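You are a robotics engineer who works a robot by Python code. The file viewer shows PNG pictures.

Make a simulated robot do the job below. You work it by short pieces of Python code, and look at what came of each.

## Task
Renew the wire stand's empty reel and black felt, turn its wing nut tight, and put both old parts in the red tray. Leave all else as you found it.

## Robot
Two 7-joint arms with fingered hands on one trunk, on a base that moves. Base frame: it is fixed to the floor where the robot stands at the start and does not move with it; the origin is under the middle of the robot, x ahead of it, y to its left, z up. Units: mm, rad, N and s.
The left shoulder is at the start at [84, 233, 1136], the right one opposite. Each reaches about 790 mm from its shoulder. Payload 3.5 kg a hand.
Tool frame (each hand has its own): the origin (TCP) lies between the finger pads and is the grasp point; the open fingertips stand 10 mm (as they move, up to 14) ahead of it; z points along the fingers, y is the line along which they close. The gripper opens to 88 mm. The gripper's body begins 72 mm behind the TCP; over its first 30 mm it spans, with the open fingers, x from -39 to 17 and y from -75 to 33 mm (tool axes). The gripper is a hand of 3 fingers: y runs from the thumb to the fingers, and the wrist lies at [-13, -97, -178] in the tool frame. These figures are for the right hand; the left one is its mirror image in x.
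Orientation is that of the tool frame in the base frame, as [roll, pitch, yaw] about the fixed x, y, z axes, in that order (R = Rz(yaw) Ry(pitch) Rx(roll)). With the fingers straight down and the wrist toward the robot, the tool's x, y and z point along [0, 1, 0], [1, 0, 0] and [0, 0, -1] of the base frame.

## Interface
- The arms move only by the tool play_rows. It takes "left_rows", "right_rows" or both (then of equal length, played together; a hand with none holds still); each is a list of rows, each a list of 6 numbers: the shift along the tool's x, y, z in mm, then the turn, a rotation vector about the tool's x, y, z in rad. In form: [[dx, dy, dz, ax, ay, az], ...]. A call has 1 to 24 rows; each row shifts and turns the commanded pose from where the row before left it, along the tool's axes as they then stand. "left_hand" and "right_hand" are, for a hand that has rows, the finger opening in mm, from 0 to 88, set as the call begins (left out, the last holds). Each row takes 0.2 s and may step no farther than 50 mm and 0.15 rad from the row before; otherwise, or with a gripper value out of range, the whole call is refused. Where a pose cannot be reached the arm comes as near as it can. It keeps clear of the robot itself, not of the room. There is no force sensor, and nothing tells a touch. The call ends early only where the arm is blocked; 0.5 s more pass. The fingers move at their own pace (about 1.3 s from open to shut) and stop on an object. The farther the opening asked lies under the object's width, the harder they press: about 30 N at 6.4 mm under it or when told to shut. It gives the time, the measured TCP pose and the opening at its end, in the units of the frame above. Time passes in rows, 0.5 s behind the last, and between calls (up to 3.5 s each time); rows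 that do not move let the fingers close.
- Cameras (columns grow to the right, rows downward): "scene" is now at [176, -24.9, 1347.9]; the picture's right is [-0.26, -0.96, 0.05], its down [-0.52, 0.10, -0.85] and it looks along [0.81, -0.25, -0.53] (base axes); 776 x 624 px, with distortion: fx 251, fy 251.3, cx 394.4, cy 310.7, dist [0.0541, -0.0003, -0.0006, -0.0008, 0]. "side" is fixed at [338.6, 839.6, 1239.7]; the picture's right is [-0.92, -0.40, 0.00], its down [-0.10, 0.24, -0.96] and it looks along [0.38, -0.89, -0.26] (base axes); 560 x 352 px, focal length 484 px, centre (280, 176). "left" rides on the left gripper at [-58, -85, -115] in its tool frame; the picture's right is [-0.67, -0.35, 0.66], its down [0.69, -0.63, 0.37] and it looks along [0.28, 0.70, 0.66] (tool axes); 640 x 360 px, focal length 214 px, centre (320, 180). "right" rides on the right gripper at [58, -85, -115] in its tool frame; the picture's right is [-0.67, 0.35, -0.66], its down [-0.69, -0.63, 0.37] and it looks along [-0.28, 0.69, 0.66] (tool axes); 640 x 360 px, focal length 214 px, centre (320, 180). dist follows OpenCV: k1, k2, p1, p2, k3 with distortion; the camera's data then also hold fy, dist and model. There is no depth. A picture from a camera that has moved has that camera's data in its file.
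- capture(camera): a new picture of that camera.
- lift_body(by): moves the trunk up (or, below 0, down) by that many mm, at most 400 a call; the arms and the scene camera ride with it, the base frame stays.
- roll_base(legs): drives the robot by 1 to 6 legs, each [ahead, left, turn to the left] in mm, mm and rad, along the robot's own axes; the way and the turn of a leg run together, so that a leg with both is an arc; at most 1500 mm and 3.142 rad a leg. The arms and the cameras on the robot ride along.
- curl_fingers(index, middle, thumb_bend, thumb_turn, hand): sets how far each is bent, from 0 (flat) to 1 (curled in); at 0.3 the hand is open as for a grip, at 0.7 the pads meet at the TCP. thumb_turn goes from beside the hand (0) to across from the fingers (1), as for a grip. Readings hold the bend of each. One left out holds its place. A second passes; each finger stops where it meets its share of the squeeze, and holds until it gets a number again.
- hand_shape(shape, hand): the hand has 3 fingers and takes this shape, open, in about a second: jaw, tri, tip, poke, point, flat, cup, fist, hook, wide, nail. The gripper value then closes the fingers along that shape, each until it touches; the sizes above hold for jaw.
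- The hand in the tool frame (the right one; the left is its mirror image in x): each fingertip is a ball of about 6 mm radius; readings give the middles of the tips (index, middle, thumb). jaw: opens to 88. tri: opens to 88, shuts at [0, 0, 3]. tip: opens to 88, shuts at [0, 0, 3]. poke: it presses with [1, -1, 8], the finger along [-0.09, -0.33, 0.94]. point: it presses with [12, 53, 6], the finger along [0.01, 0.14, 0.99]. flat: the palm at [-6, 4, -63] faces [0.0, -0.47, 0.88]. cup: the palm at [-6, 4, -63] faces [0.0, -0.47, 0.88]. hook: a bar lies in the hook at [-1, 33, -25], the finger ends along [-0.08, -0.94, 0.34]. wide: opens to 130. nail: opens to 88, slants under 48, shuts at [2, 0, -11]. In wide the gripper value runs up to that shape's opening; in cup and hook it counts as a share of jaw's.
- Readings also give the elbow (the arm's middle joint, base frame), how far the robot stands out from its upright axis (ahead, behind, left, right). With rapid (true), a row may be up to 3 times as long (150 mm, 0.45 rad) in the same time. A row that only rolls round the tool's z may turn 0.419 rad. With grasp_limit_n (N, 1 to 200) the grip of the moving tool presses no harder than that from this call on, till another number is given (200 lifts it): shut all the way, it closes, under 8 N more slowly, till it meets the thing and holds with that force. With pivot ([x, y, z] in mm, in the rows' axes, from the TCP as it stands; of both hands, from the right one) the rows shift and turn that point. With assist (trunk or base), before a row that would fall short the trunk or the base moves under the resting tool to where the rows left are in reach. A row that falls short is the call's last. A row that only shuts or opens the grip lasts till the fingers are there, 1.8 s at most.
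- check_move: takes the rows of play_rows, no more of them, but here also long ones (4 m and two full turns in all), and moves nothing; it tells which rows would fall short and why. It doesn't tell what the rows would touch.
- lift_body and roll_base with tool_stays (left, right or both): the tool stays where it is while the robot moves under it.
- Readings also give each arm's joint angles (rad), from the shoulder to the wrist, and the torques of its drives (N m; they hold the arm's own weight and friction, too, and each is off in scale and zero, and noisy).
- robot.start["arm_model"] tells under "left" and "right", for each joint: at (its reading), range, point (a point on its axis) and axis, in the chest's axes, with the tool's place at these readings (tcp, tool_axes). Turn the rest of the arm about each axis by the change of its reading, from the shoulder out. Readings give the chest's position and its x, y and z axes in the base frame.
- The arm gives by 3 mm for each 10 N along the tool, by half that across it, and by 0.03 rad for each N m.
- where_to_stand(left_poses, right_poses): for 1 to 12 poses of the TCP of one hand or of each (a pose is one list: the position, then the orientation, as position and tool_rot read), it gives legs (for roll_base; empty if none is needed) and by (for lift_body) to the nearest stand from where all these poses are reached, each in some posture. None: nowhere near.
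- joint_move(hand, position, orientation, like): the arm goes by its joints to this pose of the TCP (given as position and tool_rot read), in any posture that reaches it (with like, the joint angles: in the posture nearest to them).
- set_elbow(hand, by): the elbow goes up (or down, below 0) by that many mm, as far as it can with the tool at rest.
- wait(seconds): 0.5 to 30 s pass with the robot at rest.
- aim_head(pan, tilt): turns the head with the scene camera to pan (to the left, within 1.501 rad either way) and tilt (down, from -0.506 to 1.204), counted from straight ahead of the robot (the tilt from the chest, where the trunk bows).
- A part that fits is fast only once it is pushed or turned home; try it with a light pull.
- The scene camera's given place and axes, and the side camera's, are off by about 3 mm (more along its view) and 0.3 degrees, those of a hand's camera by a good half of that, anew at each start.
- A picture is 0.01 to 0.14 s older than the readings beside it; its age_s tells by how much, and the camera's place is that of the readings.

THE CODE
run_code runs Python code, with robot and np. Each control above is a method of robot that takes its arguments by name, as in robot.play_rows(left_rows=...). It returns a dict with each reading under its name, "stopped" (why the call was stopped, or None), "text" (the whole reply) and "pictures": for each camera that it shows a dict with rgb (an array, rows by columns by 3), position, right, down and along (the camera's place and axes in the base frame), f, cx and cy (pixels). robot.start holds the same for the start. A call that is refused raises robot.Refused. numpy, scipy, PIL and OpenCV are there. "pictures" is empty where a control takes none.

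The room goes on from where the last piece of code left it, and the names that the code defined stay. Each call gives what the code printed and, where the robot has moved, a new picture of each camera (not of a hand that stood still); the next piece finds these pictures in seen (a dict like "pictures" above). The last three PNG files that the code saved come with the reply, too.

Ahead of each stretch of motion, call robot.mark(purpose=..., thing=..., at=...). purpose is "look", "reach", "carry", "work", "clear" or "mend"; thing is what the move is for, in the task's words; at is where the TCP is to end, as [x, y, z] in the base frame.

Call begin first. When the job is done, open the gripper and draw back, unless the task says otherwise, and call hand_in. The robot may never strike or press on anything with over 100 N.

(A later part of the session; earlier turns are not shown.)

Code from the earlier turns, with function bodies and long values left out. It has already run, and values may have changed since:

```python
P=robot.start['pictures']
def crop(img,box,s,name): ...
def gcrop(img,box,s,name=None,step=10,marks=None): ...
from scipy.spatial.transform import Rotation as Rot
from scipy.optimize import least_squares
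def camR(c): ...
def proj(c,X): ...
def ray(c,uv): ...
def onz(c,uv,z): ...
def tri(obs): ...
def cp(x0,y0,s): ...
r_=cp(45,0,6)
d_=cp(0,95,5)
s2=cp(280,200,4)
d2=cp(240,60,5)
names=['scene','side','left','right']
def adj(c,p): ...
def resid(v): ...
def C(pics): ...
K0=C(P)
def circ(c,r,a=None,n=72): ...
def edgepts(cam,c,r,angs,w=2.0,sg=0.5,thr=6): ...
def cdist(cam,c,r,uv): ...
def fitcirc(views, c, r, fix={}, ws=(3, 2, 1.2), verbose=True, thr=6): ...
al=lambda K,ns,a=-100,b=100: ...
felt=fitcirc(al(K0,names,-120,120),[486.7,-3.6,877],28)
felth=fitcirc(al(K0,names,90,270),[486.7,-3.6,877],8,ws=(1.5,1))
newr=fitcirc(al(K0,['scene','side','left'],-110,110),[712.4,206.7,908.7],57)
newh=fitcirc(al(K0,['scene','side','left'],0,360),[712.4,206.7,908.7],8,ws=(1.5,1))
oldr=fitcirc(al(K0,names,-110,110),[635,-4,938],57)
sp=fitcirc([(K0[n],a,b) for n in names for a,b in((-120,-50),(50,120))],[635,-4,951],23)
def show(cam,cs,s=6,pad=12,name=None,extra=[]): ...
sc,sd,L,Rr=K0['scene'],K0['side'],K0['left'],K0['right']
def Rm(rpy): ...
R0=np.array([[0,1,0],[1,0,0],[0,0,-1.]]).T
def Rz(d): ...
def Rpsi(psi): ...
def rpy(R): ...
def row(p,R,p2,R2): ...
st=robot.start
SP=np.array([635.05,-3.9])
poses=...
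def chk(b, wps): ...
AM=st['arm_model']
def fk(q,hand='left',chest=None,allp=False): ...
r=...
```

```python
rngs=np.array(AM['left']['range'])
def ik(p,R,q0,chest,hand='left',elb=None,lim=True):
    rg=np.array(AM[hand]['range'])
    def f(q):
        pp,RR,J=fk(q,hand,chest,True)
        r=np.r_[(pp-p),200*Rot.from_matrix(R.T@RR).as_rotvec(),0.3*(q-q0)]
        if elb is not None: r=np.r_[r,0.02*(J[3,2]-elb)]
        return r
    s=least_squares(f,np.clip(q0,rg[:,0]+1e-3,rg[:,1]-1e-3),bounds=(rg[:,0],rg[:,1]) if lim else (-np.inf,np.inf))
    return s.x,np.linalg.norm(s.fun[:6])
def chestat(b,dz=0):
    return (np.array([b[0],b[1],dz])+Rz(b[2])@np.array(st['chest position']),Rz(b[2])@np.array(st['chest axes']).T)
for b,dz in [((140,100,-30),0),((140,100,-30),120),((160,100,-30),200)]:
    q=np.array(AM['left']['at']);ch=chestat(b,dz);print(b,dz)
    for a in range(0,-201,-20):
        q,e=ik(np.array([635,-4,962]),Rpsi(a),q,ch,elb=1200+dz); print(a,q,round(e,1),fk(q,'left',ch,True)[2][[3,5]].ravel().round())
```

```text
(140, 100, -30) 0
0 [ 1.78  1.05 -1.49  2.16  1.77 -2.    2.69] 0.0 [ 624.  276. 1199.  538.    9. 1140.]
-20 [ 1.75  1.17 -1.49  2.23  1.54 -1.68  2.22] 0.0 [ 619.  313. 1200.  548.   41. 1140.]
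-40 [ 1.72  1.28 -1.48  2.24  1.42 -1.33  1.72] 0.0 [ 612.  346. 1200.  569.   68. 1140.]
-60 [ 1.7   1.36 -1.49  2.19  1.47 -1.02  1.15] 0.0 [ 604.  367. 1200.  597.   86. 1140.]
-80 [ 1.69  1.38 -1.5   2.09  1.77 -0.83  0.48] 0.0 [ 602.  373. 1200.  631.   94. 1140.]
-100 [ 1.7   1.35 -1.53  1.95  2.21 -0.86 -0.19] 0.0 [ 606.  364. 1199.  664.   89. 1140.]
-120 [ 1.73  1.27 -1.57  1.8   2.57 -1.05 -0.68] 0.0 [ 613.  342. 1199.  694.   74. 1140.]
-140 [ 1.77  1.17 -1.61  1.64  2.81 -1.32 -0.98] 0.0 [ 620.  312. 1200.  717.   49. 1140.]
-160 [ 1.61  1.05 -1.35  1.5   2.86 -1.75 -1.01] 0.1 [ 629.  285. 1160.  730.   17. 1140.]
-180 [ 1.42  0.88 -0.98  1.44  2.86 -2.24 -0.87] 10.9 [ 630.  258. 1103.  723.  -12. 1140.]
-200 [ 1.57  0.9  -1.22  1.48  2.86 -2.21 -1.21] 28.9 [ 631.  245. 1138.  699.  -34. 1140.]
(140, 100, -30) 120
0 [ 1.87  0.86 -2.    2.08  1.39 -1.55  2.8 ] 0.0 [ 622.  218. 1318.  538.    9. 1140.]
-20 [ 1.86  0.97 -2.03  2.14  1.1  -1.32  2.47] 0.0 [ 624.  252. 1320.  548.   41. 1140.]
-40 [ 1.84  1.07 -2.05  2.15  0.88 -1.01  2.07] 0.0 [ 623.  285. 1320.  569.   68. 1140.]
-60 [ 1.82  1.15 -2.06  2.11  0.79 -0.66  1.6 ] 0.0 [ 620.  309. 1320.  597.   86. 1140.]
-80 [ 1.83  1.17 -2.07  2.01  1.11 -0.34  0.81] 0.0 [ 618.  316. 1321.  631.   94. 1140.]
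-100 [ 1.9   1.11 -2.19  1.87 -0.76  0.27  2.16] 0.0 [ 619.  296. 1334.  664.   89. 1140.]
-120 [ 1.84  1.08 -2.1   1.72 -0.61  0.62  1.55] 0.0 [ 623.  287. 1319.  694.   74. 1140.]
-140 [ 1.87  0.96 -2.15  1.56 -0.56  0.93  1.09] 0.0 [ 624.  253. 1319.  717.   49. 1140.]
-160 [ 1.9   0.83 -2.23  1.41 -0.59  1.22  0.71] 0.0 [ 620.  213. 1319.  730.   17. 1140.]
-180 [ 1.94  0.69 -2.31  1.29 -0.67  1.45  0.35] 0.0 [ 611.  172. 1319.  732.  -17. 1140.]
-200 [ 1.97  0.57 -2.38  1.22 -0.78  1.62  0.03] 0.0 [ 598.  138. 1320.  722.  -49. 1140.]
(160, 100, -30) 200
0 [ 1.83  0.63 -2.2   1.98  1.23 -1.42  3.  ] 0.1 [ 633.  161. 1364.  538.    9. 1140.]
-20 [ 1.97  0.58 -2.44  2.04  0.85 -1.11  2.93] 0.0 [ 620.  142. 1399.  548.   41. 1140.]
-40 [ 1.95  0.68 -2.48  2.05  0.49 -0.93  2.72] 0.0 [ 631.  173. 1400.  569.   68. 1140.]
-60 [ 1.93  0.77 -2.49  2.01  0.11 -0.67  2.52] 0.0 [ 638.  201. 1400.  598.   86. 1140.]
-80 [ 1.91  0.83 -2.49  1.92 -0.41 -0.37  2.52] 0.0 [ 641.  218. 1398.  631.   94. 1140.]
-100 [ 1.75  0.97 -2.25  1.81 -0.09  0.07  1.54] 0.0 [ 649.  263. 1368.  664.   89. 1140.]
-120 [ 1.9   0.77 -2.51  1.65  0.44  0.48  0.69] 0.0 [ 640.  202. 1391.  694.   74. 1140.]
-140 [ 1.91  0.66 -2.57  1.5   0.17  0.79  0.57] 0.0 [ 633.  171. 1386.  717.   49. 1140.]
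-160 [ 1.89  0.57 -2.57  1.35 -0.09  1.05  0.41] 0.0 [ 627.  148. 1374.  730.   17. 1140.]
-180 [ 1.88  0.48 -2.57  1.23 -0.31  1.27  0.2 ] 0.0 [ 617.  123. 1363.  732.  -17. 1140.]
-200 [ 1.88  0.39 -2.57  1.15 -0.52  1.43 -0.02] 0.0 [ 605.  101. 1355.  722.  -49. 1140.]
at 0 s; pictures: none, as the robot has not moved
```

```python
for b,dz in [((140,100,-30),0),((140,40,-15),0),((140,100,-30),60)]:
    ch=chestat(b,dz);print(b,dz)
    q=np.array([1.9,0.8,-1.6,1.3,-0.67,1.8,0.35])
    for a in range(-200,21,20):
        q,e=ik(np.array([635,-4,962]),Rpsi(a),q,ch,elb=1200+dz); print(a,q,round(e,1),fk(q,'left',ch,True)[2][[3,4,5]].ravel().round())
```

```text
(140, 100, -30) 0
-200 [ 1.86  0.85 -1.71  1.31 -1.45  2.12  0.19] 0.0 [ 620.  213. 1201.  671.  132. 1188.  722.  -49. 1140.]
-180 [ 1.83  0.95 -1.68  1.38 -1.26  1.88  0.59] 0.0 [ 624.  243. 1200.  677.  164. 1186.  732.  -17. 1140.]
-160 [ 1.8   1.06 -1.65  1.5  -1.12  1.61  0.99] 0.0 [ 624.  277. 1200.  676.  198. 1186.  730.   17. 1140.]
-140 [ 1.77  1.17 -1.62  1.64 -1.07  1.32  1.42] 0.0 [ 620.  312. 1200.  670.  232. 1185.  717.   49. 1140.]
-120 [ 1.74  1.27 -1.58  1.8  -1.13  1.05  1.9 ] 0.0 [ 612.  342. 1200.  658.  259. 1185.  694.   74. 1140.]
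-100 [ 1.71  1.35 -1.54  1.95 -1.37  0.85  2.5 ] 0.0 [ 605.  364. 1200.  644.  277. 1184.  664.   89. 1140.]
-80 [ 2.45  1.13 -2.51  2.07 -1.05  0.2   3.  ] 0.2 [ 564.  302. 1325.  603.  233. 1273.  631.   94. 1140.]
-60 [ 2.47  1.08 -2.57  2.   -0.77  0.2   3.  ] 39.5 [ 561.  288. 1331.  606.  221. 1279.  646.   89. 1142.]
-40 [ 2.42  1.07 -2.57  1.94 -0.53  0.19  3.  ] 83.4 [ 569.  284. 1322.  617.  220. 1268.  663.   91. 1130.]
-20 [ 1.77  1.18 -1.52  2.23  1.53 -1.66  2.22] 0.0 [ 619.  312. 1204.  614.  218. 1186.  548.   41. 1140.]
0 [ 1.79  1.06 -1.5   2.16  1.77 -1.99  2.69] 0.0 [ 624.  276. 1201.  614.  182. 1183.  538.    9. 1140.]
20 [ 2.07  0.93 -1.82  2.04  1.98 -1.91  3.  ] 0.1 [ 604.  229. 1258.  601.  139. 1225.  540.  -25. 1140.]
(140, 40, -15) 0
-200 [ 1.94  0.57 -1.77  1.11 -1.51  2.25 -0.07] 0.0 [ 571.  187. 1202.  636.  118. 1190.  722.  -49. 1140.]
-180 [ 1.9   0.67 -1.73  1.17 -1.3   2.03  0.35] 0.0 [ 575.  217. 1200.  642.  149. 1188.  732.  -17. 1140.]
-160 [ 1.87  0.78 -1.69  1.29 -1.14  1.75  0.78] 0.0 [ 576.  252. 1200.  643.  184. 1187.  730.   17. 1140.]
-140 [ 1.84  0.9  -1.65  1.45 -1.05  1.45  1.21] 0.0 [ 573.  289. 1200.  637.  219. 1186.  717.   49. 1140.]
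-120 [ 1.81  1.01 -1.61  1.62 -1.06  1.16  1.68] 0.0 [ 565.  323. 1200.  625.  249. 1185.  694.   74. 1140.]
-100 [ 1.78  1.1  -1.58  1.78 -1.23  0.92  2.23] 0.0 [ 557.  349. 1200.  610.  270. 1185.  664.   89. 1140.]
-80 [ 1.77  1.15 -1.55  1.93 -1.61  0.81  2.91] 0.0 [ 551.  363. 1200.  596.  280. 1184.  631.   94. 1140.]
-60 [ 2.54  0.79 -2.57  2.01 -0.61  0.02  3.  ] 4.9 [ 496.  246. 1354.  548.  191. 1295.  603.   87. 1140.]
-40 [ 2.51  0.78 -2.57  1.96 -0.34  0.03  3.  ] 45.4 [ 501.  241. 1349.  554.  188. 1290.  615.   84. 1137.]
-20 [ 1.81  1.01 -1.52  2.13  1.48 -1.51  2.01] 0.0 [ 565.  321. 1204.  579.  227. 1186.  548.   41. 1140.]
0 [ 1.83  0.9  -1.5   2.07  1.66 -1.84  2.47] 0.0 [ 573.  287. 1200.  581.  193. 1184.  538.    9. 1140.]
20 [ 1.85  0.79 -1.51  1.97  1.92 -2.12  2.9 ] 0.0 [ 576.  253. 1201.  583.  159. 1184.  540.  -25. 1140.]
(140, 100, -30) 60
-200 [ 1.9   0.77 -1.98  1.29 -1.2   1.86  0.18] 0.0 [ 616.  189. 1260.  667.  115. 1230.  722.  -49. 1140.]
-180 [ 1.87  0.87 -1.95  1.36 -1.04  1.65  0.53] 0.0 [ 621.  220. 1260.  675.  147. 1229.  732.  -17. 1140.]
-160 [ 1.85  0.98 -1.91  1.48 -0.92  1.4   0.9 ] 0.0 [ 624.  256. 1260.  677.  182. 1227.  730.   17. 1140.]
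-140 [ 1.82  1.1  -1.87  1.62 -0.88  1.11  1.31] 0.0 [ 622.  292. 1260.  672.  217. 1226.  717.   49. 1140.]
-120 [ 1.79  1.2  -1.83  1.78 -0.95  0.83  1.8 ] 0.0 [ 617.  323. 1260.  661.  245. 1225.  694.   74. 1140.]
-100 [ 1.77  1.28 -1.81  1.93 -1.28  0.6   2.49] 0.0 [ 612.  344. 1261.  648.  264. 1224.  664.   89. 1140.]
-80 [ 1.77  1.31 -1.8   2.07  1.52 -0.58  0.53] 0.0 [ 609.  353. 1262.  635.  269. 1224.  631.   94. 1140.]
-60 [ 1.76  1.29 -1.77  2.17  1.17 -0.83  1.3 ] 0.0 [ 611.  347. 1260.  626.  260. 1222.  597.   86. 1140.]
-40 [ 1.78  1.21 -1.76  2.22  1.15 -1.16  1.85] 0.0 [ 617.  324. 1260.  621.  237. 1221.  569.   68. 1140.]
-20 [ 1.8   1.1  -1.76  2.21  1.31 -1.49  2.31] 0.0 [ 622.  291. 1260.  617.  204. 1222.  548.   41. 1140.]
0 [ 1.83  0.99 -1.75  2.14  1.56 -1.77  2.73] 0.0 [ 624.  255. 1260.  614.  168. 1222.  538.    9. 1140.]
20 [ 2.13  0.79 -2.08  2.02  1.81 -1.6   3.  ] 0.2 [ 594.  189. 1323.  594.  111. 1268.  540.  -25. 1140.]
at 0 s; pictures: none, as the robot has not moved
```

```python
def az(c,uv):
    d=ray(c,uv); return c['position'][:2],d[:2]/np.linalg.norm(d[:2])
def isect(ls):
    A=np.zeros((2,2));b=np.zeros(2)
    for p,d in ls: M=np.eye(2)-np.outer(d,d);A+=M;b+=M@p
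    return np.linalg.solve(A,b)
l2=cp(400,45,7)
print('front-left edge',isect([az(sc,s2(408,100)),az(sd,d2(622,500)),az(L,l2(1107,200))]))
print('rear-left edge',isect([az(sd,d2(535,500)),az(L,l2(950,100)),az(sc,s2(396,100))]))
print('front-right',isect([az(sc,s2(503,100)),az(sd,d2(644,500))]))
print('bucket',onz(sc,(250,556),0),'leg',onz(sc,(372,585),0),onz(L,(559,242),0),'bar',onz(sc,(80,620),0),onz(sc,(120,555),0),onz(sc,(80,620),200))
def toolpts(p,R,X): return np.array(p)+np.atleast_2d(X)@R.T
pr,Rr_=np.array(st['right_position']),Rm(st['right_tool_rot'])
cb=np.array([61,-93,-122]); cR=np.array([[-0.67,0.35,-0.66],[-0.69,-0.63,0.37],[-0.28,0.69,0.66]])
box=[cb+np.array([i,j,k])@cR*12 for i,j,k in [(-1,-1,-1),(1,-1,-1),(1,1,-1),(-1,1,-1),(-1,-1,-1),(-1,-1,1),(1,-1,1),(1,1,1),(-1,1,1),(-1,-1,1)]]
gcrop(sc['rgb'],(400,170,580,350),6,'a.png',marks=[proj(sc,toolpts(pr,Rr_,box))]+list(proj(sc,toolpts(pr,Rr_,st['right_fingertips']))))
pl,Rl_=np.array(st['left_position']),Rm(st['left_tool_rot'])
gcrop(sd['rgb'],(340,0,560,130),6,'b.png',marks=list(proj(sd,toolpts(pl,Rl_,st['left_fingertips'])))+list(proj(sd,toolpts(pr,Rr_,st['right_fingertips']))))
gcrop(L['rgb'],(180,120,420,330),5,'c.png',marks=list(proj(L,toolpts(pl,Rl_,st['left_fingertips']+[[0,0,0]]))))
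```

```text
front-left edge [ 557.8  -115.75]
rear-left edge [ 595.08 -119.51]
front-right [ 556.85 -153.78]
bucket [652.75 351.05   0.  ] leg [454.78 -79.56   0.  ] [456.61 -75.2    0.  ] bar [653.9  815.17   0.  ] [795.67 796.35   0.  ] [582.27 690.4  200.  ]
at 0 s; pictures: a.png, b.png, c.png
```

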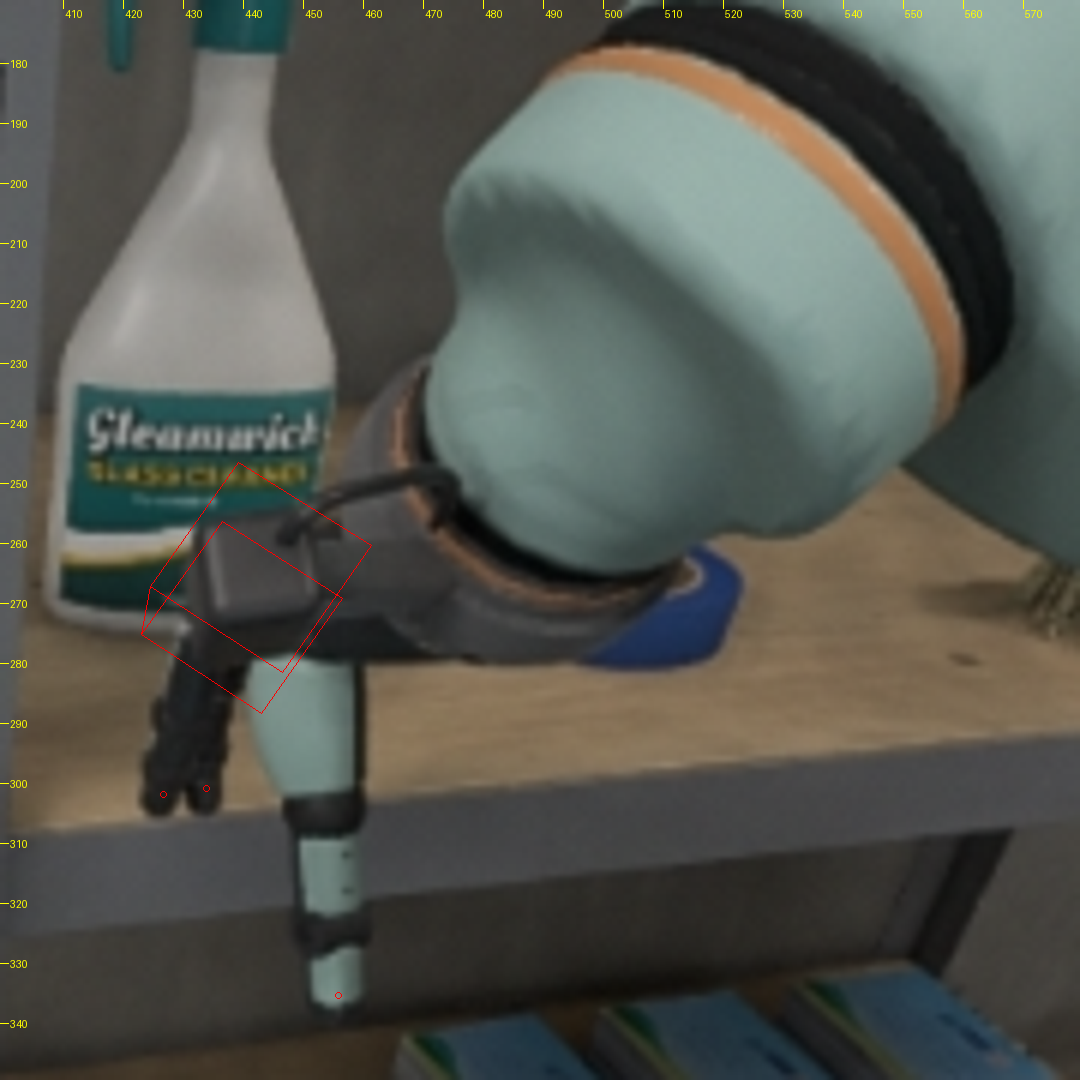

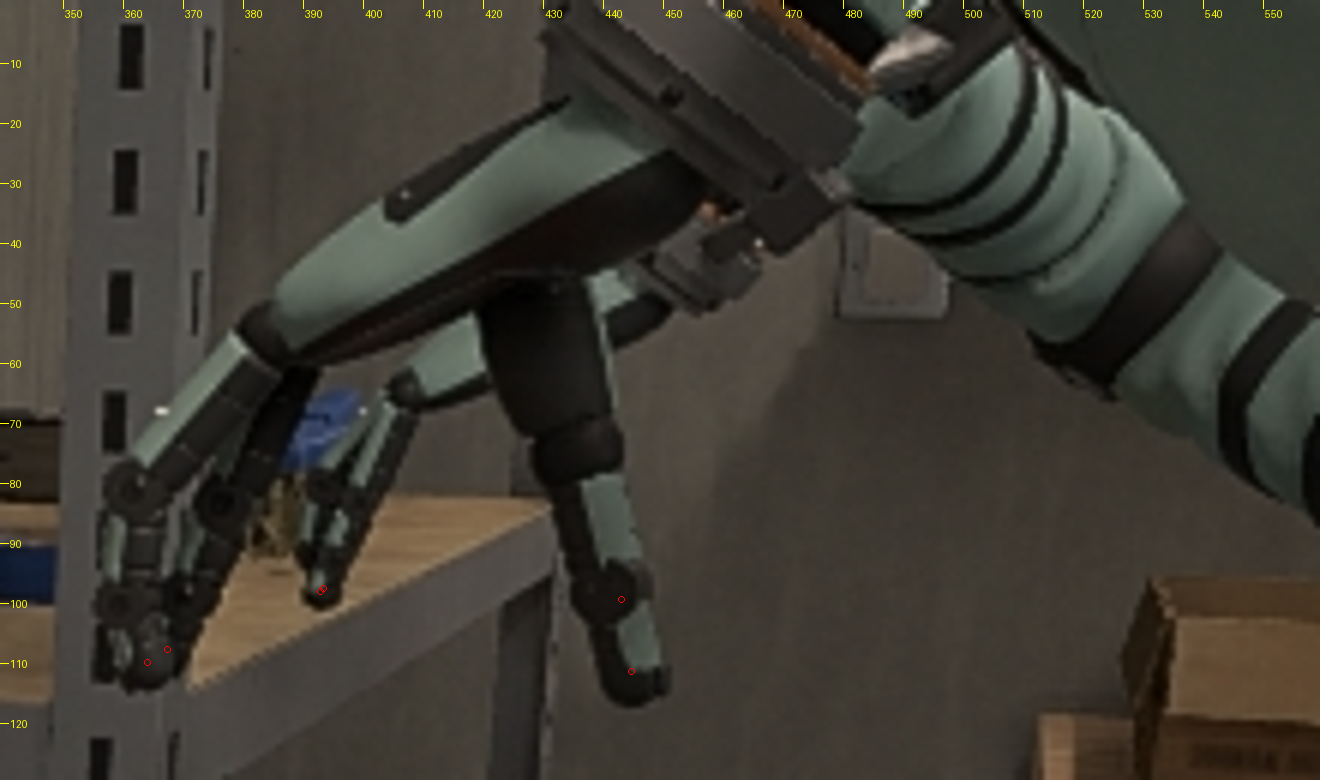

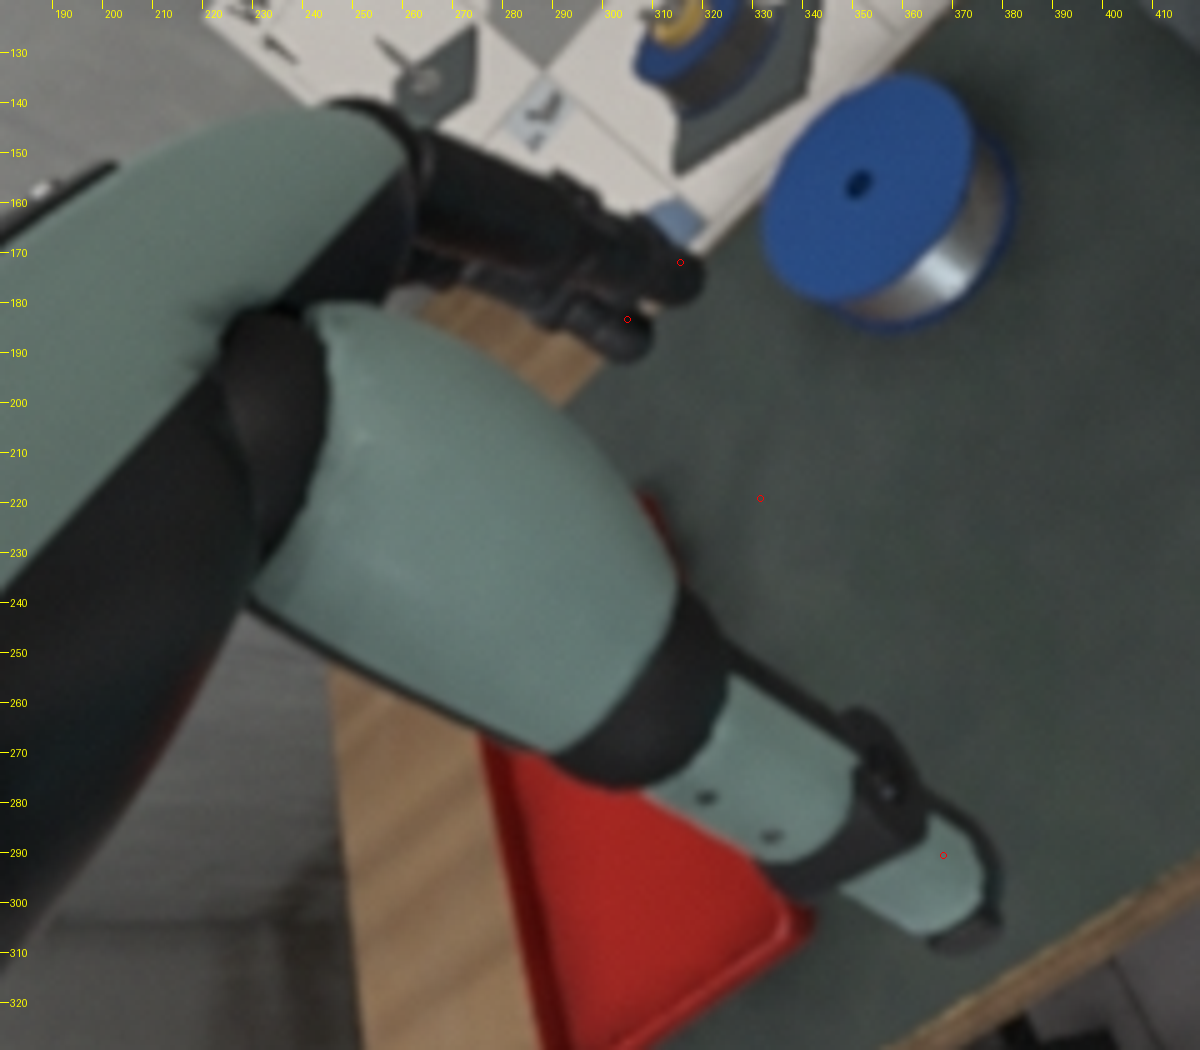

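```python
for b in [(150,75,-20),(160,90,-22),(160,120,-25),(170,120,-20),(150,150,-30),(170,160,-25)]:
    seq=[-30,-60,-90,-120,-140,-150,-156,-160,-164,-168,-172,-176,-180]
    r=chk(b,[([635,-4,960],a) for a in seq]); t=r['text'].split('\n')[0]
    print(b,t[:150])
    seq=[-30,-60,-90,-120,-150,-165,-140,-110,-80,-50,-20,0,5,10,15,20,25]
    r=chk(b,[([635,-4,960],a) for a in seq]); print('   back',r['text'].split('\n')[0][:150])
    r=chk(b,[([635,-4,960],-60),([635,-4,1020],-60),([585,450,990],0),([585,450,890],0),([585,450,990],0),([487,-4,960],-40),([487,-4,872],-40),([635,-4,1000],-40),([712,207,890],-40)]); print('   others',r['text'].split('\n')[0][:150])
```

```text
(150, 75, -20) left hand would fall short: row 12, 13 (row 12: joint 5 at its end (1 is at the shoulder); short by 1.0 mm and 0.105 rad; another posture of the arm r
   back every row is in reach
   others left hand would fall short: row 6, 7, 8 (row 6: joint 4 at its end (1 is at the shoulder); short by 392.0 mm and 0.593 rad; another posture of the arm
(160, 90, -22) left hand would fall short: row 12, 13 (row 12: joint 5 at its end (1 is at the shoulder); short by 1.0 mm and 0.052 rad; another posture of the arm r
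   back every row is in reach
   others left hand would fall short: row 6, 7, 8, 9 (row 6: joint 1, 4 at its end (1 is at the shoulder); short by 425.0 mm and 0.628 rad; another posture of t
(160, 120, -25) left hand would fall short: row 13 (row 13: joint 5 at its end (1 is at the shoulder); short by 2.0 mm and 0.087 rad; another posture of the arm reach
   back every row is in reach
   others left hand would fall short: row 3, 4, 5, 6, 7, 8, 9 (row 3: joint 4 at its end (1 is at the shoulder); short by 276.0 mm and 0.628 rad; another postur
(170, 120, -20) left hand would fall short: row 13 (row 13: joint 5 at its end (1 is at the shoulder); short by 2.0 mm and 0.07 rad; another posture of the arm reache
   back every row is in reach
   others left hand would fall short: row 3, 4, 5, 6, 7, 8 (row 3: joint 4 at its end (1 is at the shoulder); short by 267.0 mm and 0.611 rad; another posture o
(150, 150, -30) left hand would fall short: row 13 (row 13: joint 5 at its end (1 is at the shoulder); short by 1.0 mm and 0.052 rad; another posture of the arm reach
   back every row is in reach
   others left hand would fall short: row 3, 4, 5, 6, 7, 8 (row 3: joint 4 at its end (1 is at the shoulder); short by 276.0 mm and 0.628 rad; another posture o
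(170, 160, -25) every row is in reach
   back every row is in reach
   others left hand would fall short: row 3, 4, 5, 6, 7 (row 3: joint 4 at its end (1 is at the shoulder); short by 282.0 mm and 0.646 rad; another posture of t
at 0 s; pictures: scene, side
```

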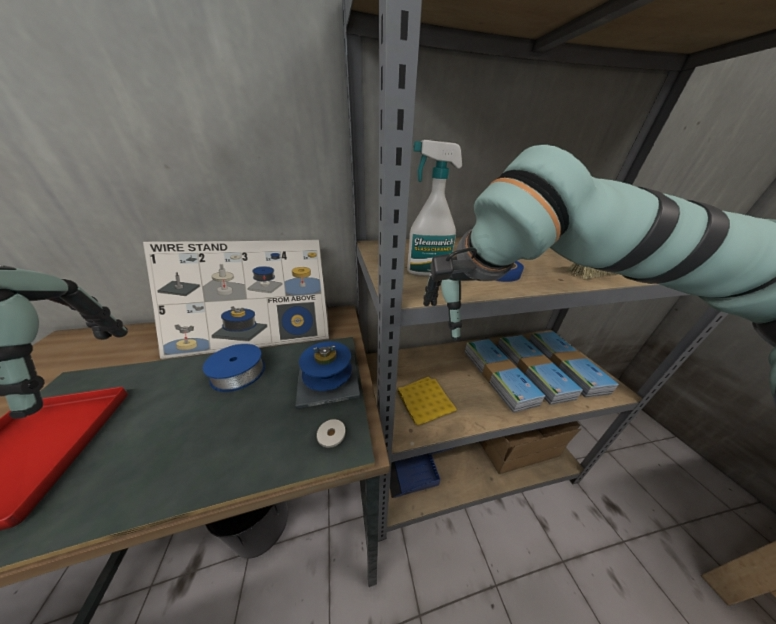

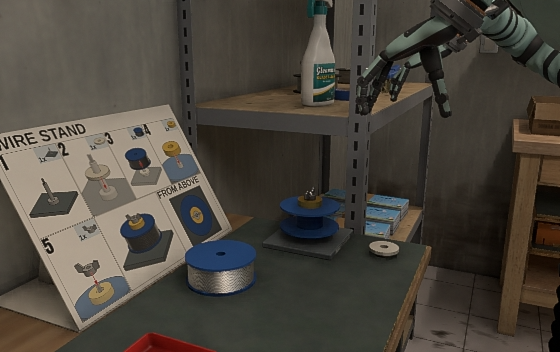

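```python
for b in [(160,105,-22),(160,120,-22),(150,120,-25),(165,140,-22)]:
    seq=[-30,-60,-90,-120,-140,-150,-156,-160,-164,-168,-172,-176,-180]
    r=chk(b,[([635,-4,960],a) for a in seq]); t=r['text'].split('\n')[0]
    print(b,t[:150])
    A=-75
    r=chk(b,[([635,-4,960],A),([635,-4,1020],A),([630,240,1020],A),([635,480,990],A),([635,480,890],A),([530,480,880],A),([585,450,990],A),([600,220,990],A),([487,-4,960],A),([487,-4,872],A),([635,-4,1000],A),([712,207,890],A),([560,130,872],A),([540,200,872],-90)]); print('   others',r['text'].split('\n')[0][:150])
```

```text
(160, 105, -22) left hand would fall short: row 13 (row 13: joint 5 at its end (1 is at the shoulder); short by 2.0 mm and 0.105 rad; another posture of the arm reach
   others left hand would fall short: row 9, 10, 11, 13 (row 9: joint 1, 2 at its end (1 is at the shoulder); short by 41.0 mm and 0.0 rad; another posture of t
(160, 120, -22) left hand would fall short: row 13 (row 13: joint 5 at its end (1 is at the shoulder); short by 1.0 mm and 0.087 rad; another posture of the arm reach
   others every row is in reach
(150, 120, -25) left hand would fall short: row 13 (row 13: joint 5 at its end (1 is at the shoulder); short by 1.0 mm and 0.105 rad; another posture of the arm reach
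   others every row is in reach
(165, 140, -22) left hand would fall short: row 13 (row 13: joint 5 at its end (1 is at the shoulder); short by 1.0 mm and 0.07 rad; another posture of the arm reache
   others every row is in reach
at 0 s; pictures: scene, side
```

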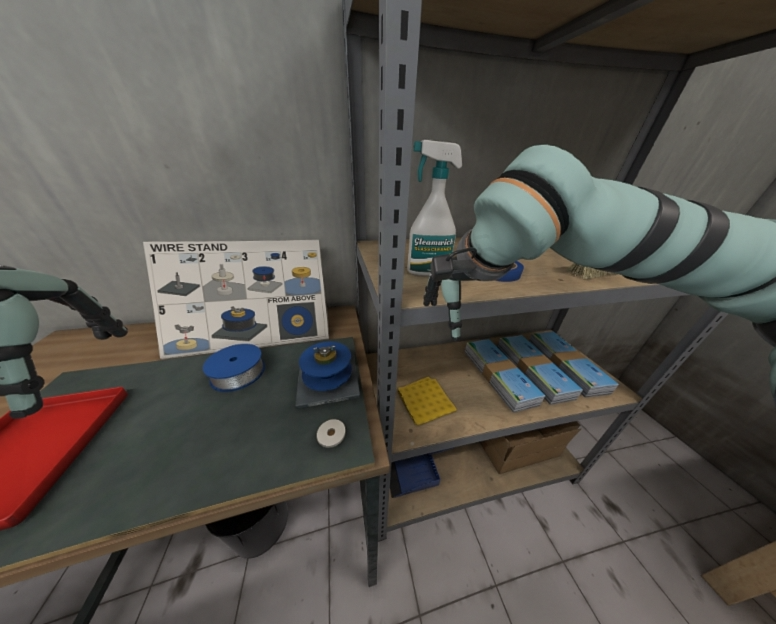

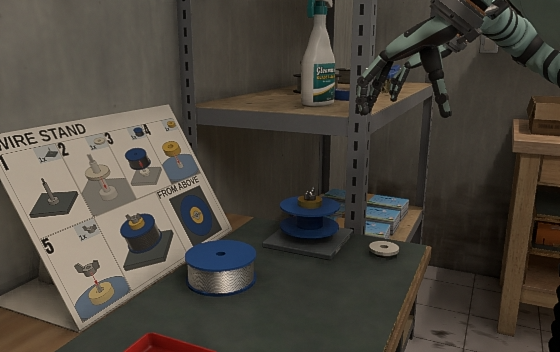

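```python
th=np.radians(-24); V=np.array([[np.sin(th)/th,-(1-np.cos(th))/th],[(1-np.cos(th))/th,np.sin(th)/th]])
a,l=np.linalg.solve(V,[140,118]); print(a,l)
robot.mark(purpose='reach',thing='wing nut',at=[635,-4,960])
r=robot.roll_base(legs=[[float(a),float(l),float(th)]],tool_stays='right'); print(r['text'])
if not r['stopped']:
    r=robot.aim_head(pan=0.6,tilt=0.65); print(r['text'])
```

```text
113.2330974298456 145.59111169989097
clock: 4.7
left_position: [622.7, 130.9, 1158.3]
left_tool_rot: [-3.141, 0.0, 1.156]
left_finger_gap: 87.6
left_shape: jaw
left_bend: [0.3, 0.3, 0.3, 0.97]
left_fingertips: [[-5.8, 48.8, 2.0], [8.9, 49.7, 3.2], [0.2, -49.9, 0.8]]
left_joint angles: [1.815, 1.449, -0.883, 2.18, 2.246, -2.019, 1.852]
left_joint torques: [9.9, 2.64, 4.91, -3.04, -0.17, -0.16, 0.02]
left_elbow: [551.5, 450.1, 1237.9]
right_position: [474.6, -194.5, 1132.5]
right_tool_rot: [-3.136, 0.0, 1.573]
right_finger_gap: 87.5
right_shape: jaw
right_bend: [0.3, 0.3, 0.3, 0.97]
right_fingertips: [[4.5, 49.0, 2.2], [-9.5, 50.4, 2.6], [-0.2, -50.4, 1.3]]
right_joint angles: [1.768, 1.384, -0.908, 2.208, -2.042, 1.693, -2.756]
right_joint torques: [9.46, 2.9, 4.55, -2.67, -0.29, 0.01, -0.05]
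right_elbow: [189.6, -410.2, 1230.0]
trunk travel left (down, up): [-200.0, 255.0]
robot x, y, heading: [139.5, 115.5, -0.415]
stands out: [500.0, 263.0, 535.0, 527.0]
chest position: [164.0, 108.4, 1121.8]
chest axes: [[0.901, -0.3974, -0.174], [0.4035, 0.915, 0.0], [0.1592, -0.0702, 0.9847]]
head pan, tilt: [-0.272, 0.391]
clock: 6.3
left_position: [622.4, 131.1, 1158.4]
left_tool_rot: [-3.141, 0.002, 1.156]
left_finger_gap: 87.6
left_shape: jaw
left_bend: [0.3, 0.3, 0.3, 0.97]
left_fingertips: [[-5.8, 48.8, 2.0], [8.9, 49.7, 3.2], [0.2, -49.9, 0.8]]
left_joint angles: [1.817, 1.449, -0.883, 2.18, 2.246, -2.019, 1.852]
left_joint torques: [9.89, 2.69, 4.85, -3.09, -0.22, -0.16, 0.02]
left_elbow: [551.5, 450.1, 1237.9]
right_position: [474.3, -194.3, 1132.7]
right_tool_rot: [-3.136, 0.0, 1.573]
right_finger_gap: 87.5
right_shape: jaw
right_bend: [0.3, 0.3, 0.3, 0.97]
right_fingertips: [[4.5, 49.0, 2.2], [-9.5, 50.4, 2.6], [-0.2, -50.4, 1.3]]
right_joint angles: [1.768, 1.384, -0.908, 2.208, -2.042, 1.693, -2.756]
right_joint torques: [9.02, 3.38, 4.43, -2.92, -0.28, -0.05, -0.11]
right_elbow: [189.6, -410.2, 1230.0]
trunk travel left (down, up): [-200.0, 255.0]
robot x, y, heading: [139.5, 115.4, -0.415]
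stands out: [499.0, 263.0, 535.0, 527.0]
chest position: [163.8, 108.5, 1121.8]
chest axes: [[0.901, -0.3974, -0.1738], [0.4035, 0.915, -0.0001], [0.1591, -0.0701, 0.9848]]
head pan, tilt: [0.599, 0.649]
at 6 s; pictures: scene, left, side
```

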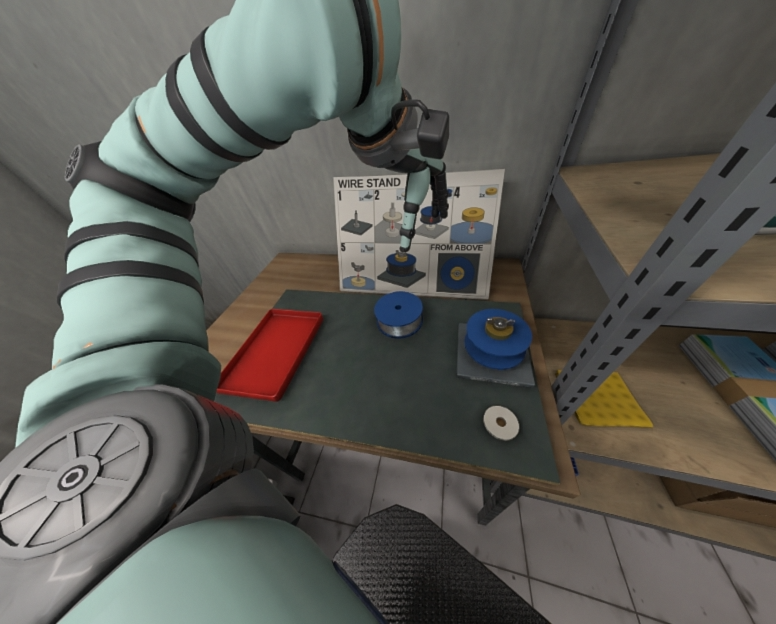

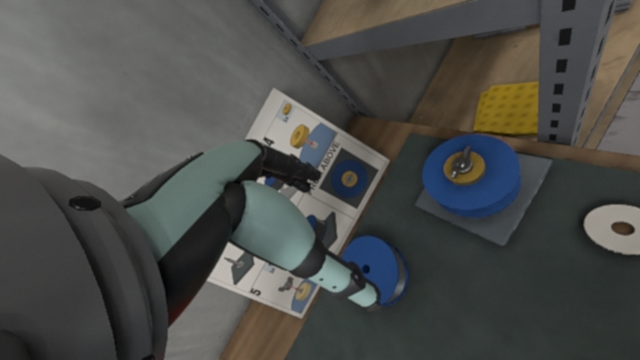

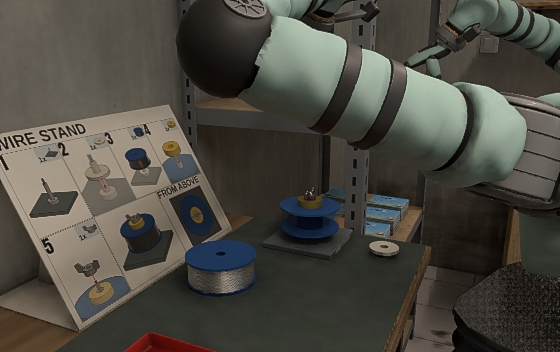

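```python
last=r
def grab(ns=names):
    out={}
    for n in ns:
        c=robot.capture(camera=n); out[n]=c['pictures'][n]
    return out
P1=grab(); K1=C(P1)
for n in names: print(n,P1[n]['position'],P1[n]['along'])
for n in names:
    print(n)
    fitcirc([(K1[n],-110,110)],oldr[:3],oldr[3],fix={2:oldr[2]})
    fitcirc([(K1[n],-110,110)],felt[:3],felt[3],fix={2:felt[2]})
    if n!='right': fitcirc([(K1[n],0,360)],newh[:3],newh[3],fix={2:newh[2]},ws=(2,1.5,1))
show(K1['left'],[felt,felth,oldr,sp,newr,newh],4.5,name='a.png');show(K1['scene'],[felt,felth,oldr,sp,newr,newh],7,name='b.png');show(K1['right'],[felt,felth,oldr,sp],6,name='c.png')
```

```text
scene [ 301.8  100.4 1328.1] [ 0.68  0.19 -0.71]
side [ 338.6  839.6 1239.7] [ 0.38 -0.89 -0.26]
left [ 519.5  112.8 1273.7] [ 0.75 -0.02 -0.66]
right [ 388.9 -135.5 1246.9] [ 0.69 -0.28 -0.66]
scene
[635.52  -4.35 938.55  57.83] n 55 med 0.06
[487.58  -3.77 876.47  27.09] n 55 med 0.09
[713.14 206.53 908.49   7.42] n 90 med 0.05
side
[634.17  -3.9  938.55  58.08] n 50 med 0.11
[486.43  -3.38 876.47  27.15] n 55 med 0.09
[712.53 206.8  908.49   7.53] n 90 med 0.11
left
[634.94  -4.86 938.55  58.  ] n 51 med 0.09
[486.11  -4.72 876.47  27.1 ] n 25 med 0.04
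[711.98 206.13 908.49   7.02] n 90 med 0.06
right
[634.11  -3.93 938.55  57.72] n 55 med 0.07
[486.57  -3.3  876.47  26.9 ] n 55 med 0.1
at 6 s; pictures: a.png, b.png, c.png
```

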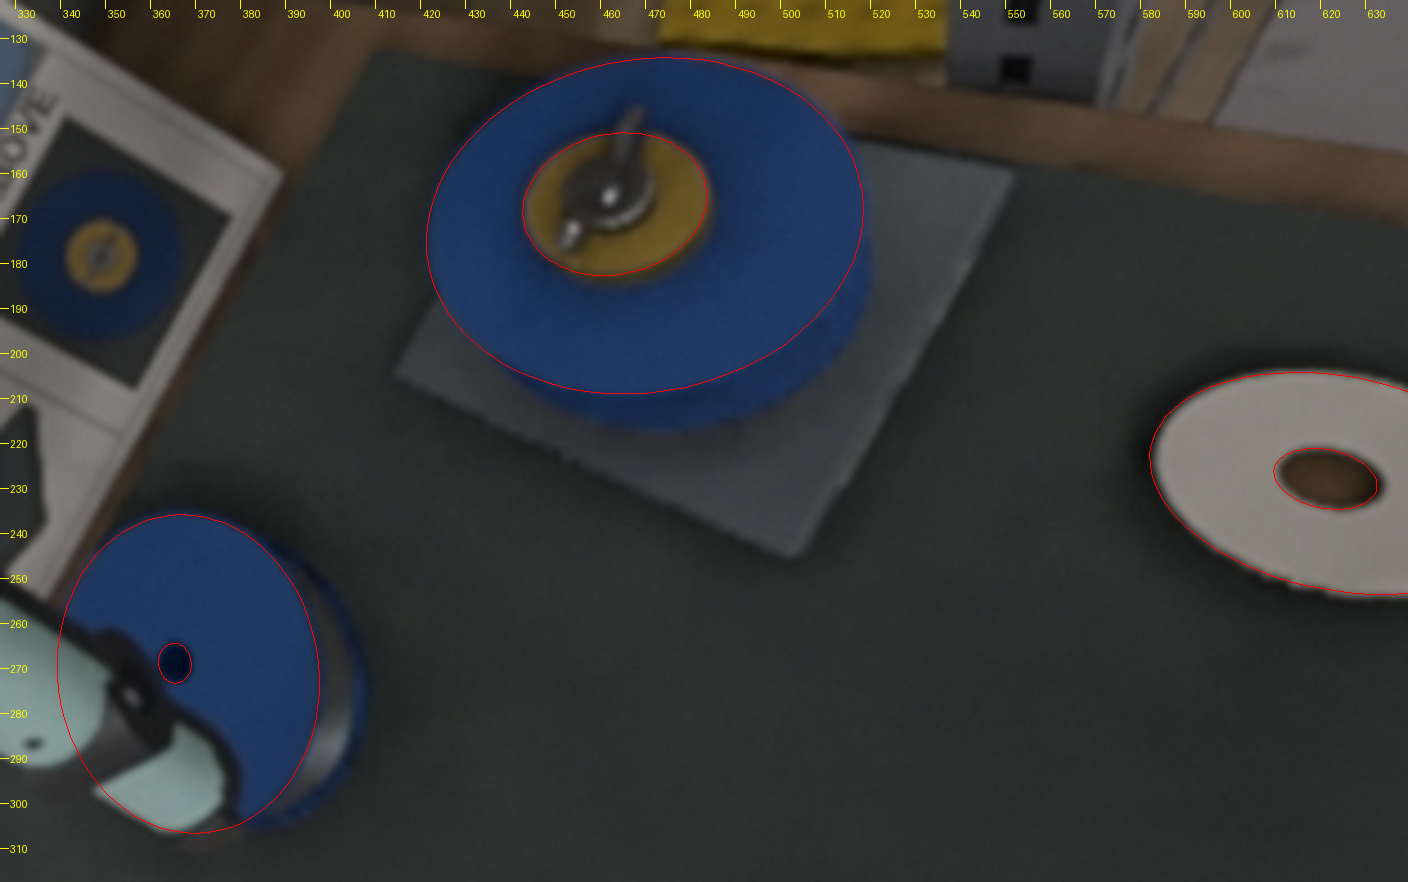

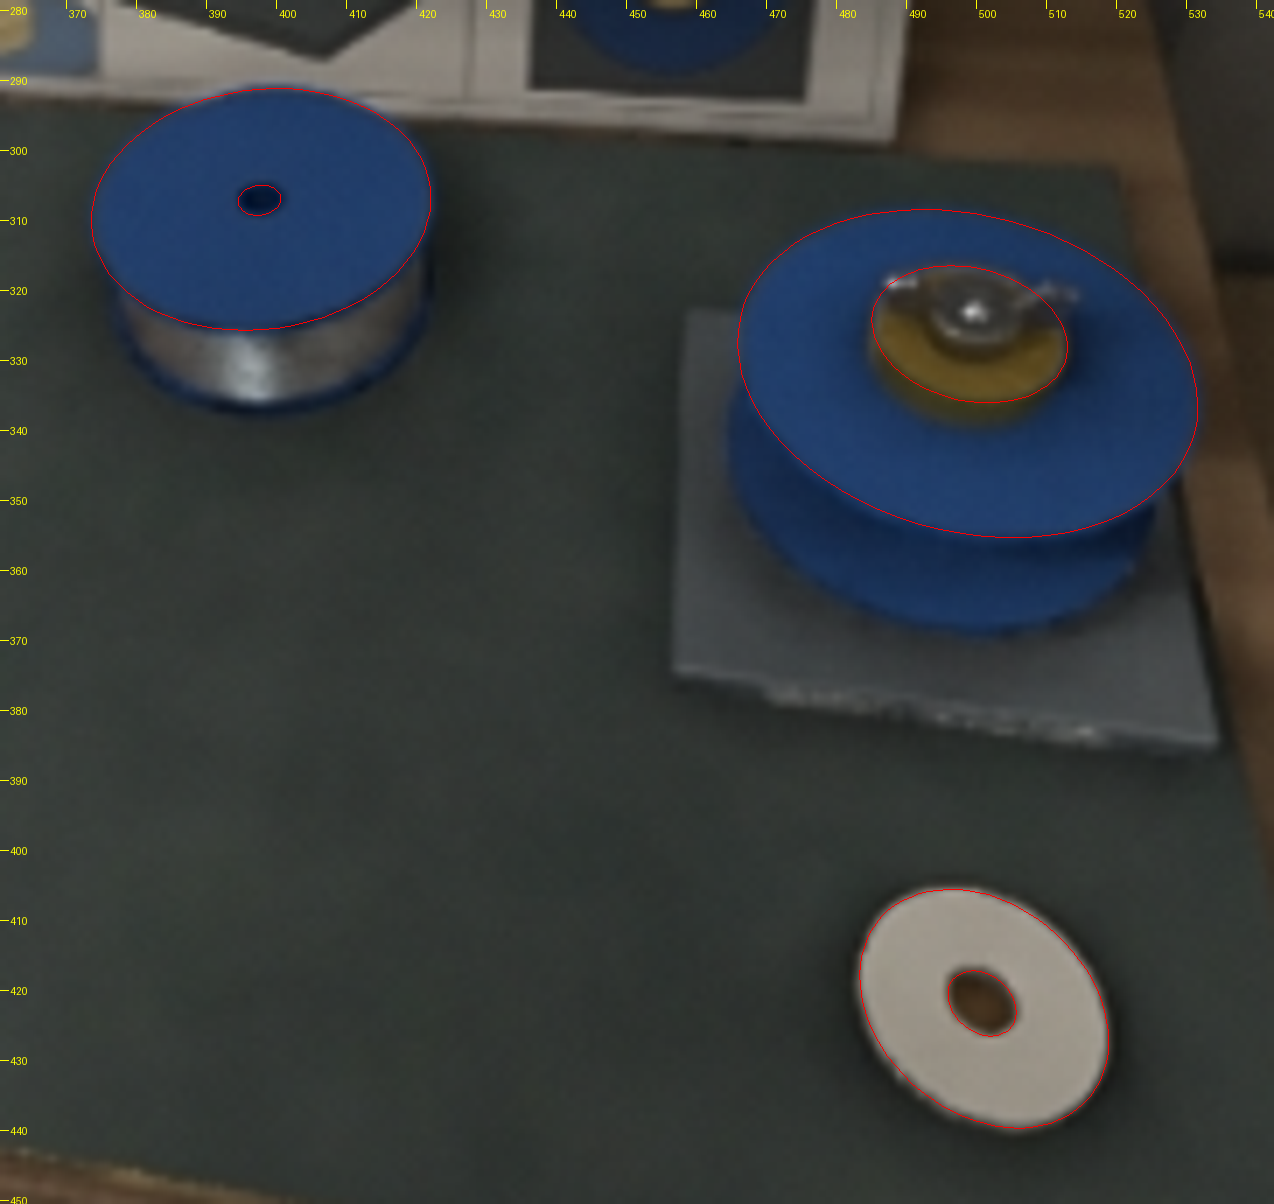

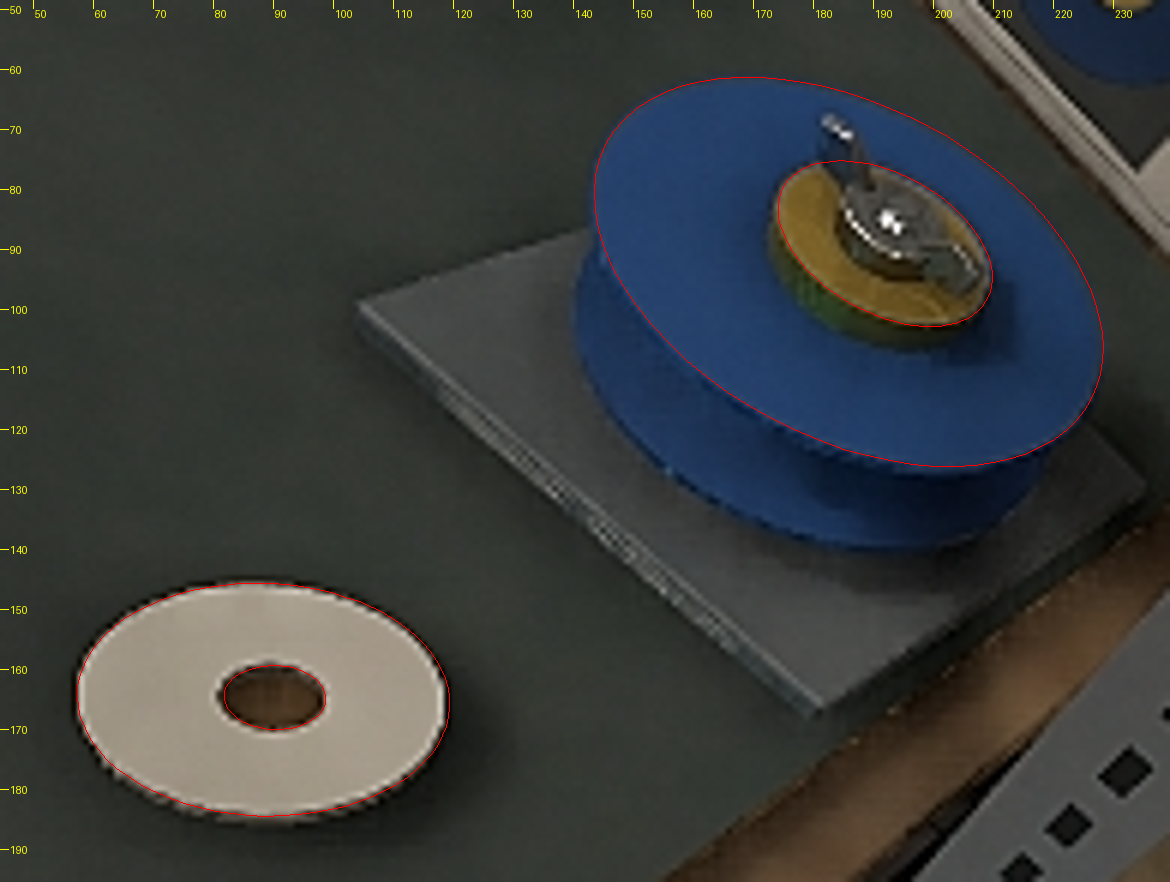

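```python
from scipy.spatial.transform import Slerp
def pose(r,h='left'): return np.array(r[h+'_position'],float),Rm(r[h+'_tool_rot'])
def psi_of(R): 
    M=R@R0.T; return np.degrees(np.arctan2(M[1,0]-M[0,1],M[0,0]+M[1,1]))
def tilt_of(R): return np.degrees(np.array([R[0,2],R[1,2]]))
def brief(r):
    p,R=pose(r)
    print('t',r['clock'],'stop',r['stopped'],'p',p,'psi %.1f'%psi_of(R),'tilt',tilt_of(R),'gap',r['left_finger_gap'],r['left_shape'])
    print('   tips',r['left_fingertips'],'bend',r['left_bend'],'\n   q',r['left_joint angles'],'tq',r['left_joint torques'],'elb',r['left_elbow'],'chestz',r['chest position'][2])
    for k in r:
        if 'short' in k or 'block' in k: print(k,r[k])
def mkrows(start,wps,vmax=40,wmax=0.14,blend=0,ease=True,nmin=1):
    # wps: list of (pos, R); polyline with rounded corners, eased
    Ps=[np.array(start[0],float)]+[np.array(w[0],float) for w in wps]; Rs=[start[1]]+[w[1] for w in wps]
    segs=[max(np.linalg.norm(Ps[i+1]-Ps[i])/vmax,np.linalg.norm(Rot.from_matrix(Rs[i].T@Rs[i+1]).as_rotvec())/wmax,1e-3)*(wps[i][2] if len(wps[i])>2 else 1) for i in range(len(wps))]
    T=np.r_[0,np.cumsum(segs)]; sl=Slerp(T,Rot.from_matrix(np.array(Rs))); Ps=np.array(Ps)
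    ramp=1.0 if ease else 0.0
    n=max(nmin,int(np.ceil(T[-1]+ramp)))
    v=np.ones(n)
    if ease and n>2: v[0]=v[-1]=0.5
    ts=np.clip(np.cumsum(v)/v.sum()*T[-1],0,T[-1])
    def at(t): return np.array([np.interp(t,T,Ps[:,k]) for k in range(3)])
    rows=[];p,R=start
    for t in ts:
        b=min(blend,t,T[-1]-t)
        q=np.mean([at(u) for u in np.linspace(t-b,t+b,11)],0); R2=sl(t).as_matrix()
        rows.append([float(x) for x in row(p,R,q,R2)]);p,R=q,R2
    return rows,(p,R)
LOG=[]
def play(rows,**kw):
    global last
    while rows:
        part,rows=rows[:24],rows[24:]
        r=robot.play_rows(left_rows=part,**kw); last=r; LOG.append({k:v for k,v in r.items() if k!='pictures'})
        if r['stopped']: break
    brief(r); return r
def go(wps,start=None,kw={},**k):
    global CMD
    rows,CMD=mkrows(start or pose(last),wps,**k); print(len(rows),'rows')
    return play(rows,**kw)
SP=np.array([634.9,-4.3])
rows,_=mkrows(pose(last),[([SP[0],SP[1]+30,1060],Rpsi(-115)),([SP[0],SP[1],998],Rpsi(-168))],blend=3)
print(len(rows),robot.check_move(left_rows=rows)['text'])
r=play(rows,left_hand=36)
```

```text
19 left hand would fall short: row 19 (row 19: joint 5 at its end (1 is at the shoulder); short by 4.0 mm and 0.07 rad; another posture of the arm reaches the last pose; with assist the robot looks for a place from which the rows are in reach)
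left fingertips at the last pose, as now bent (base frame): [[585.0, -9.0, 998.0], [587.0, -23.0, 997.0], [682.0, 7.0, 999.0]]
t 11.0 stop None p [ 634.7    0.1 1005.9] psi -162.3 tilt [0.22 0.19] gap 35.4 jaw
   tips [[-5.0, 24.5, 2.5], [9.1, 23.6, 4.2], [0.3, -24.9, 1.9]] bend [0.54, 0.54, 0.55, 1.0] 
   q [1.454, 0.663, -0.761, 1.285, 2.857, -2.386, -0.482] tq [16.77, 5.52, 5.37, 0.74, 0.43, 0.15, 0.01] elb [609.4, 265.1, 1099.1] chestz 1123.5
at 11 s; pictures: scene, left, side
```

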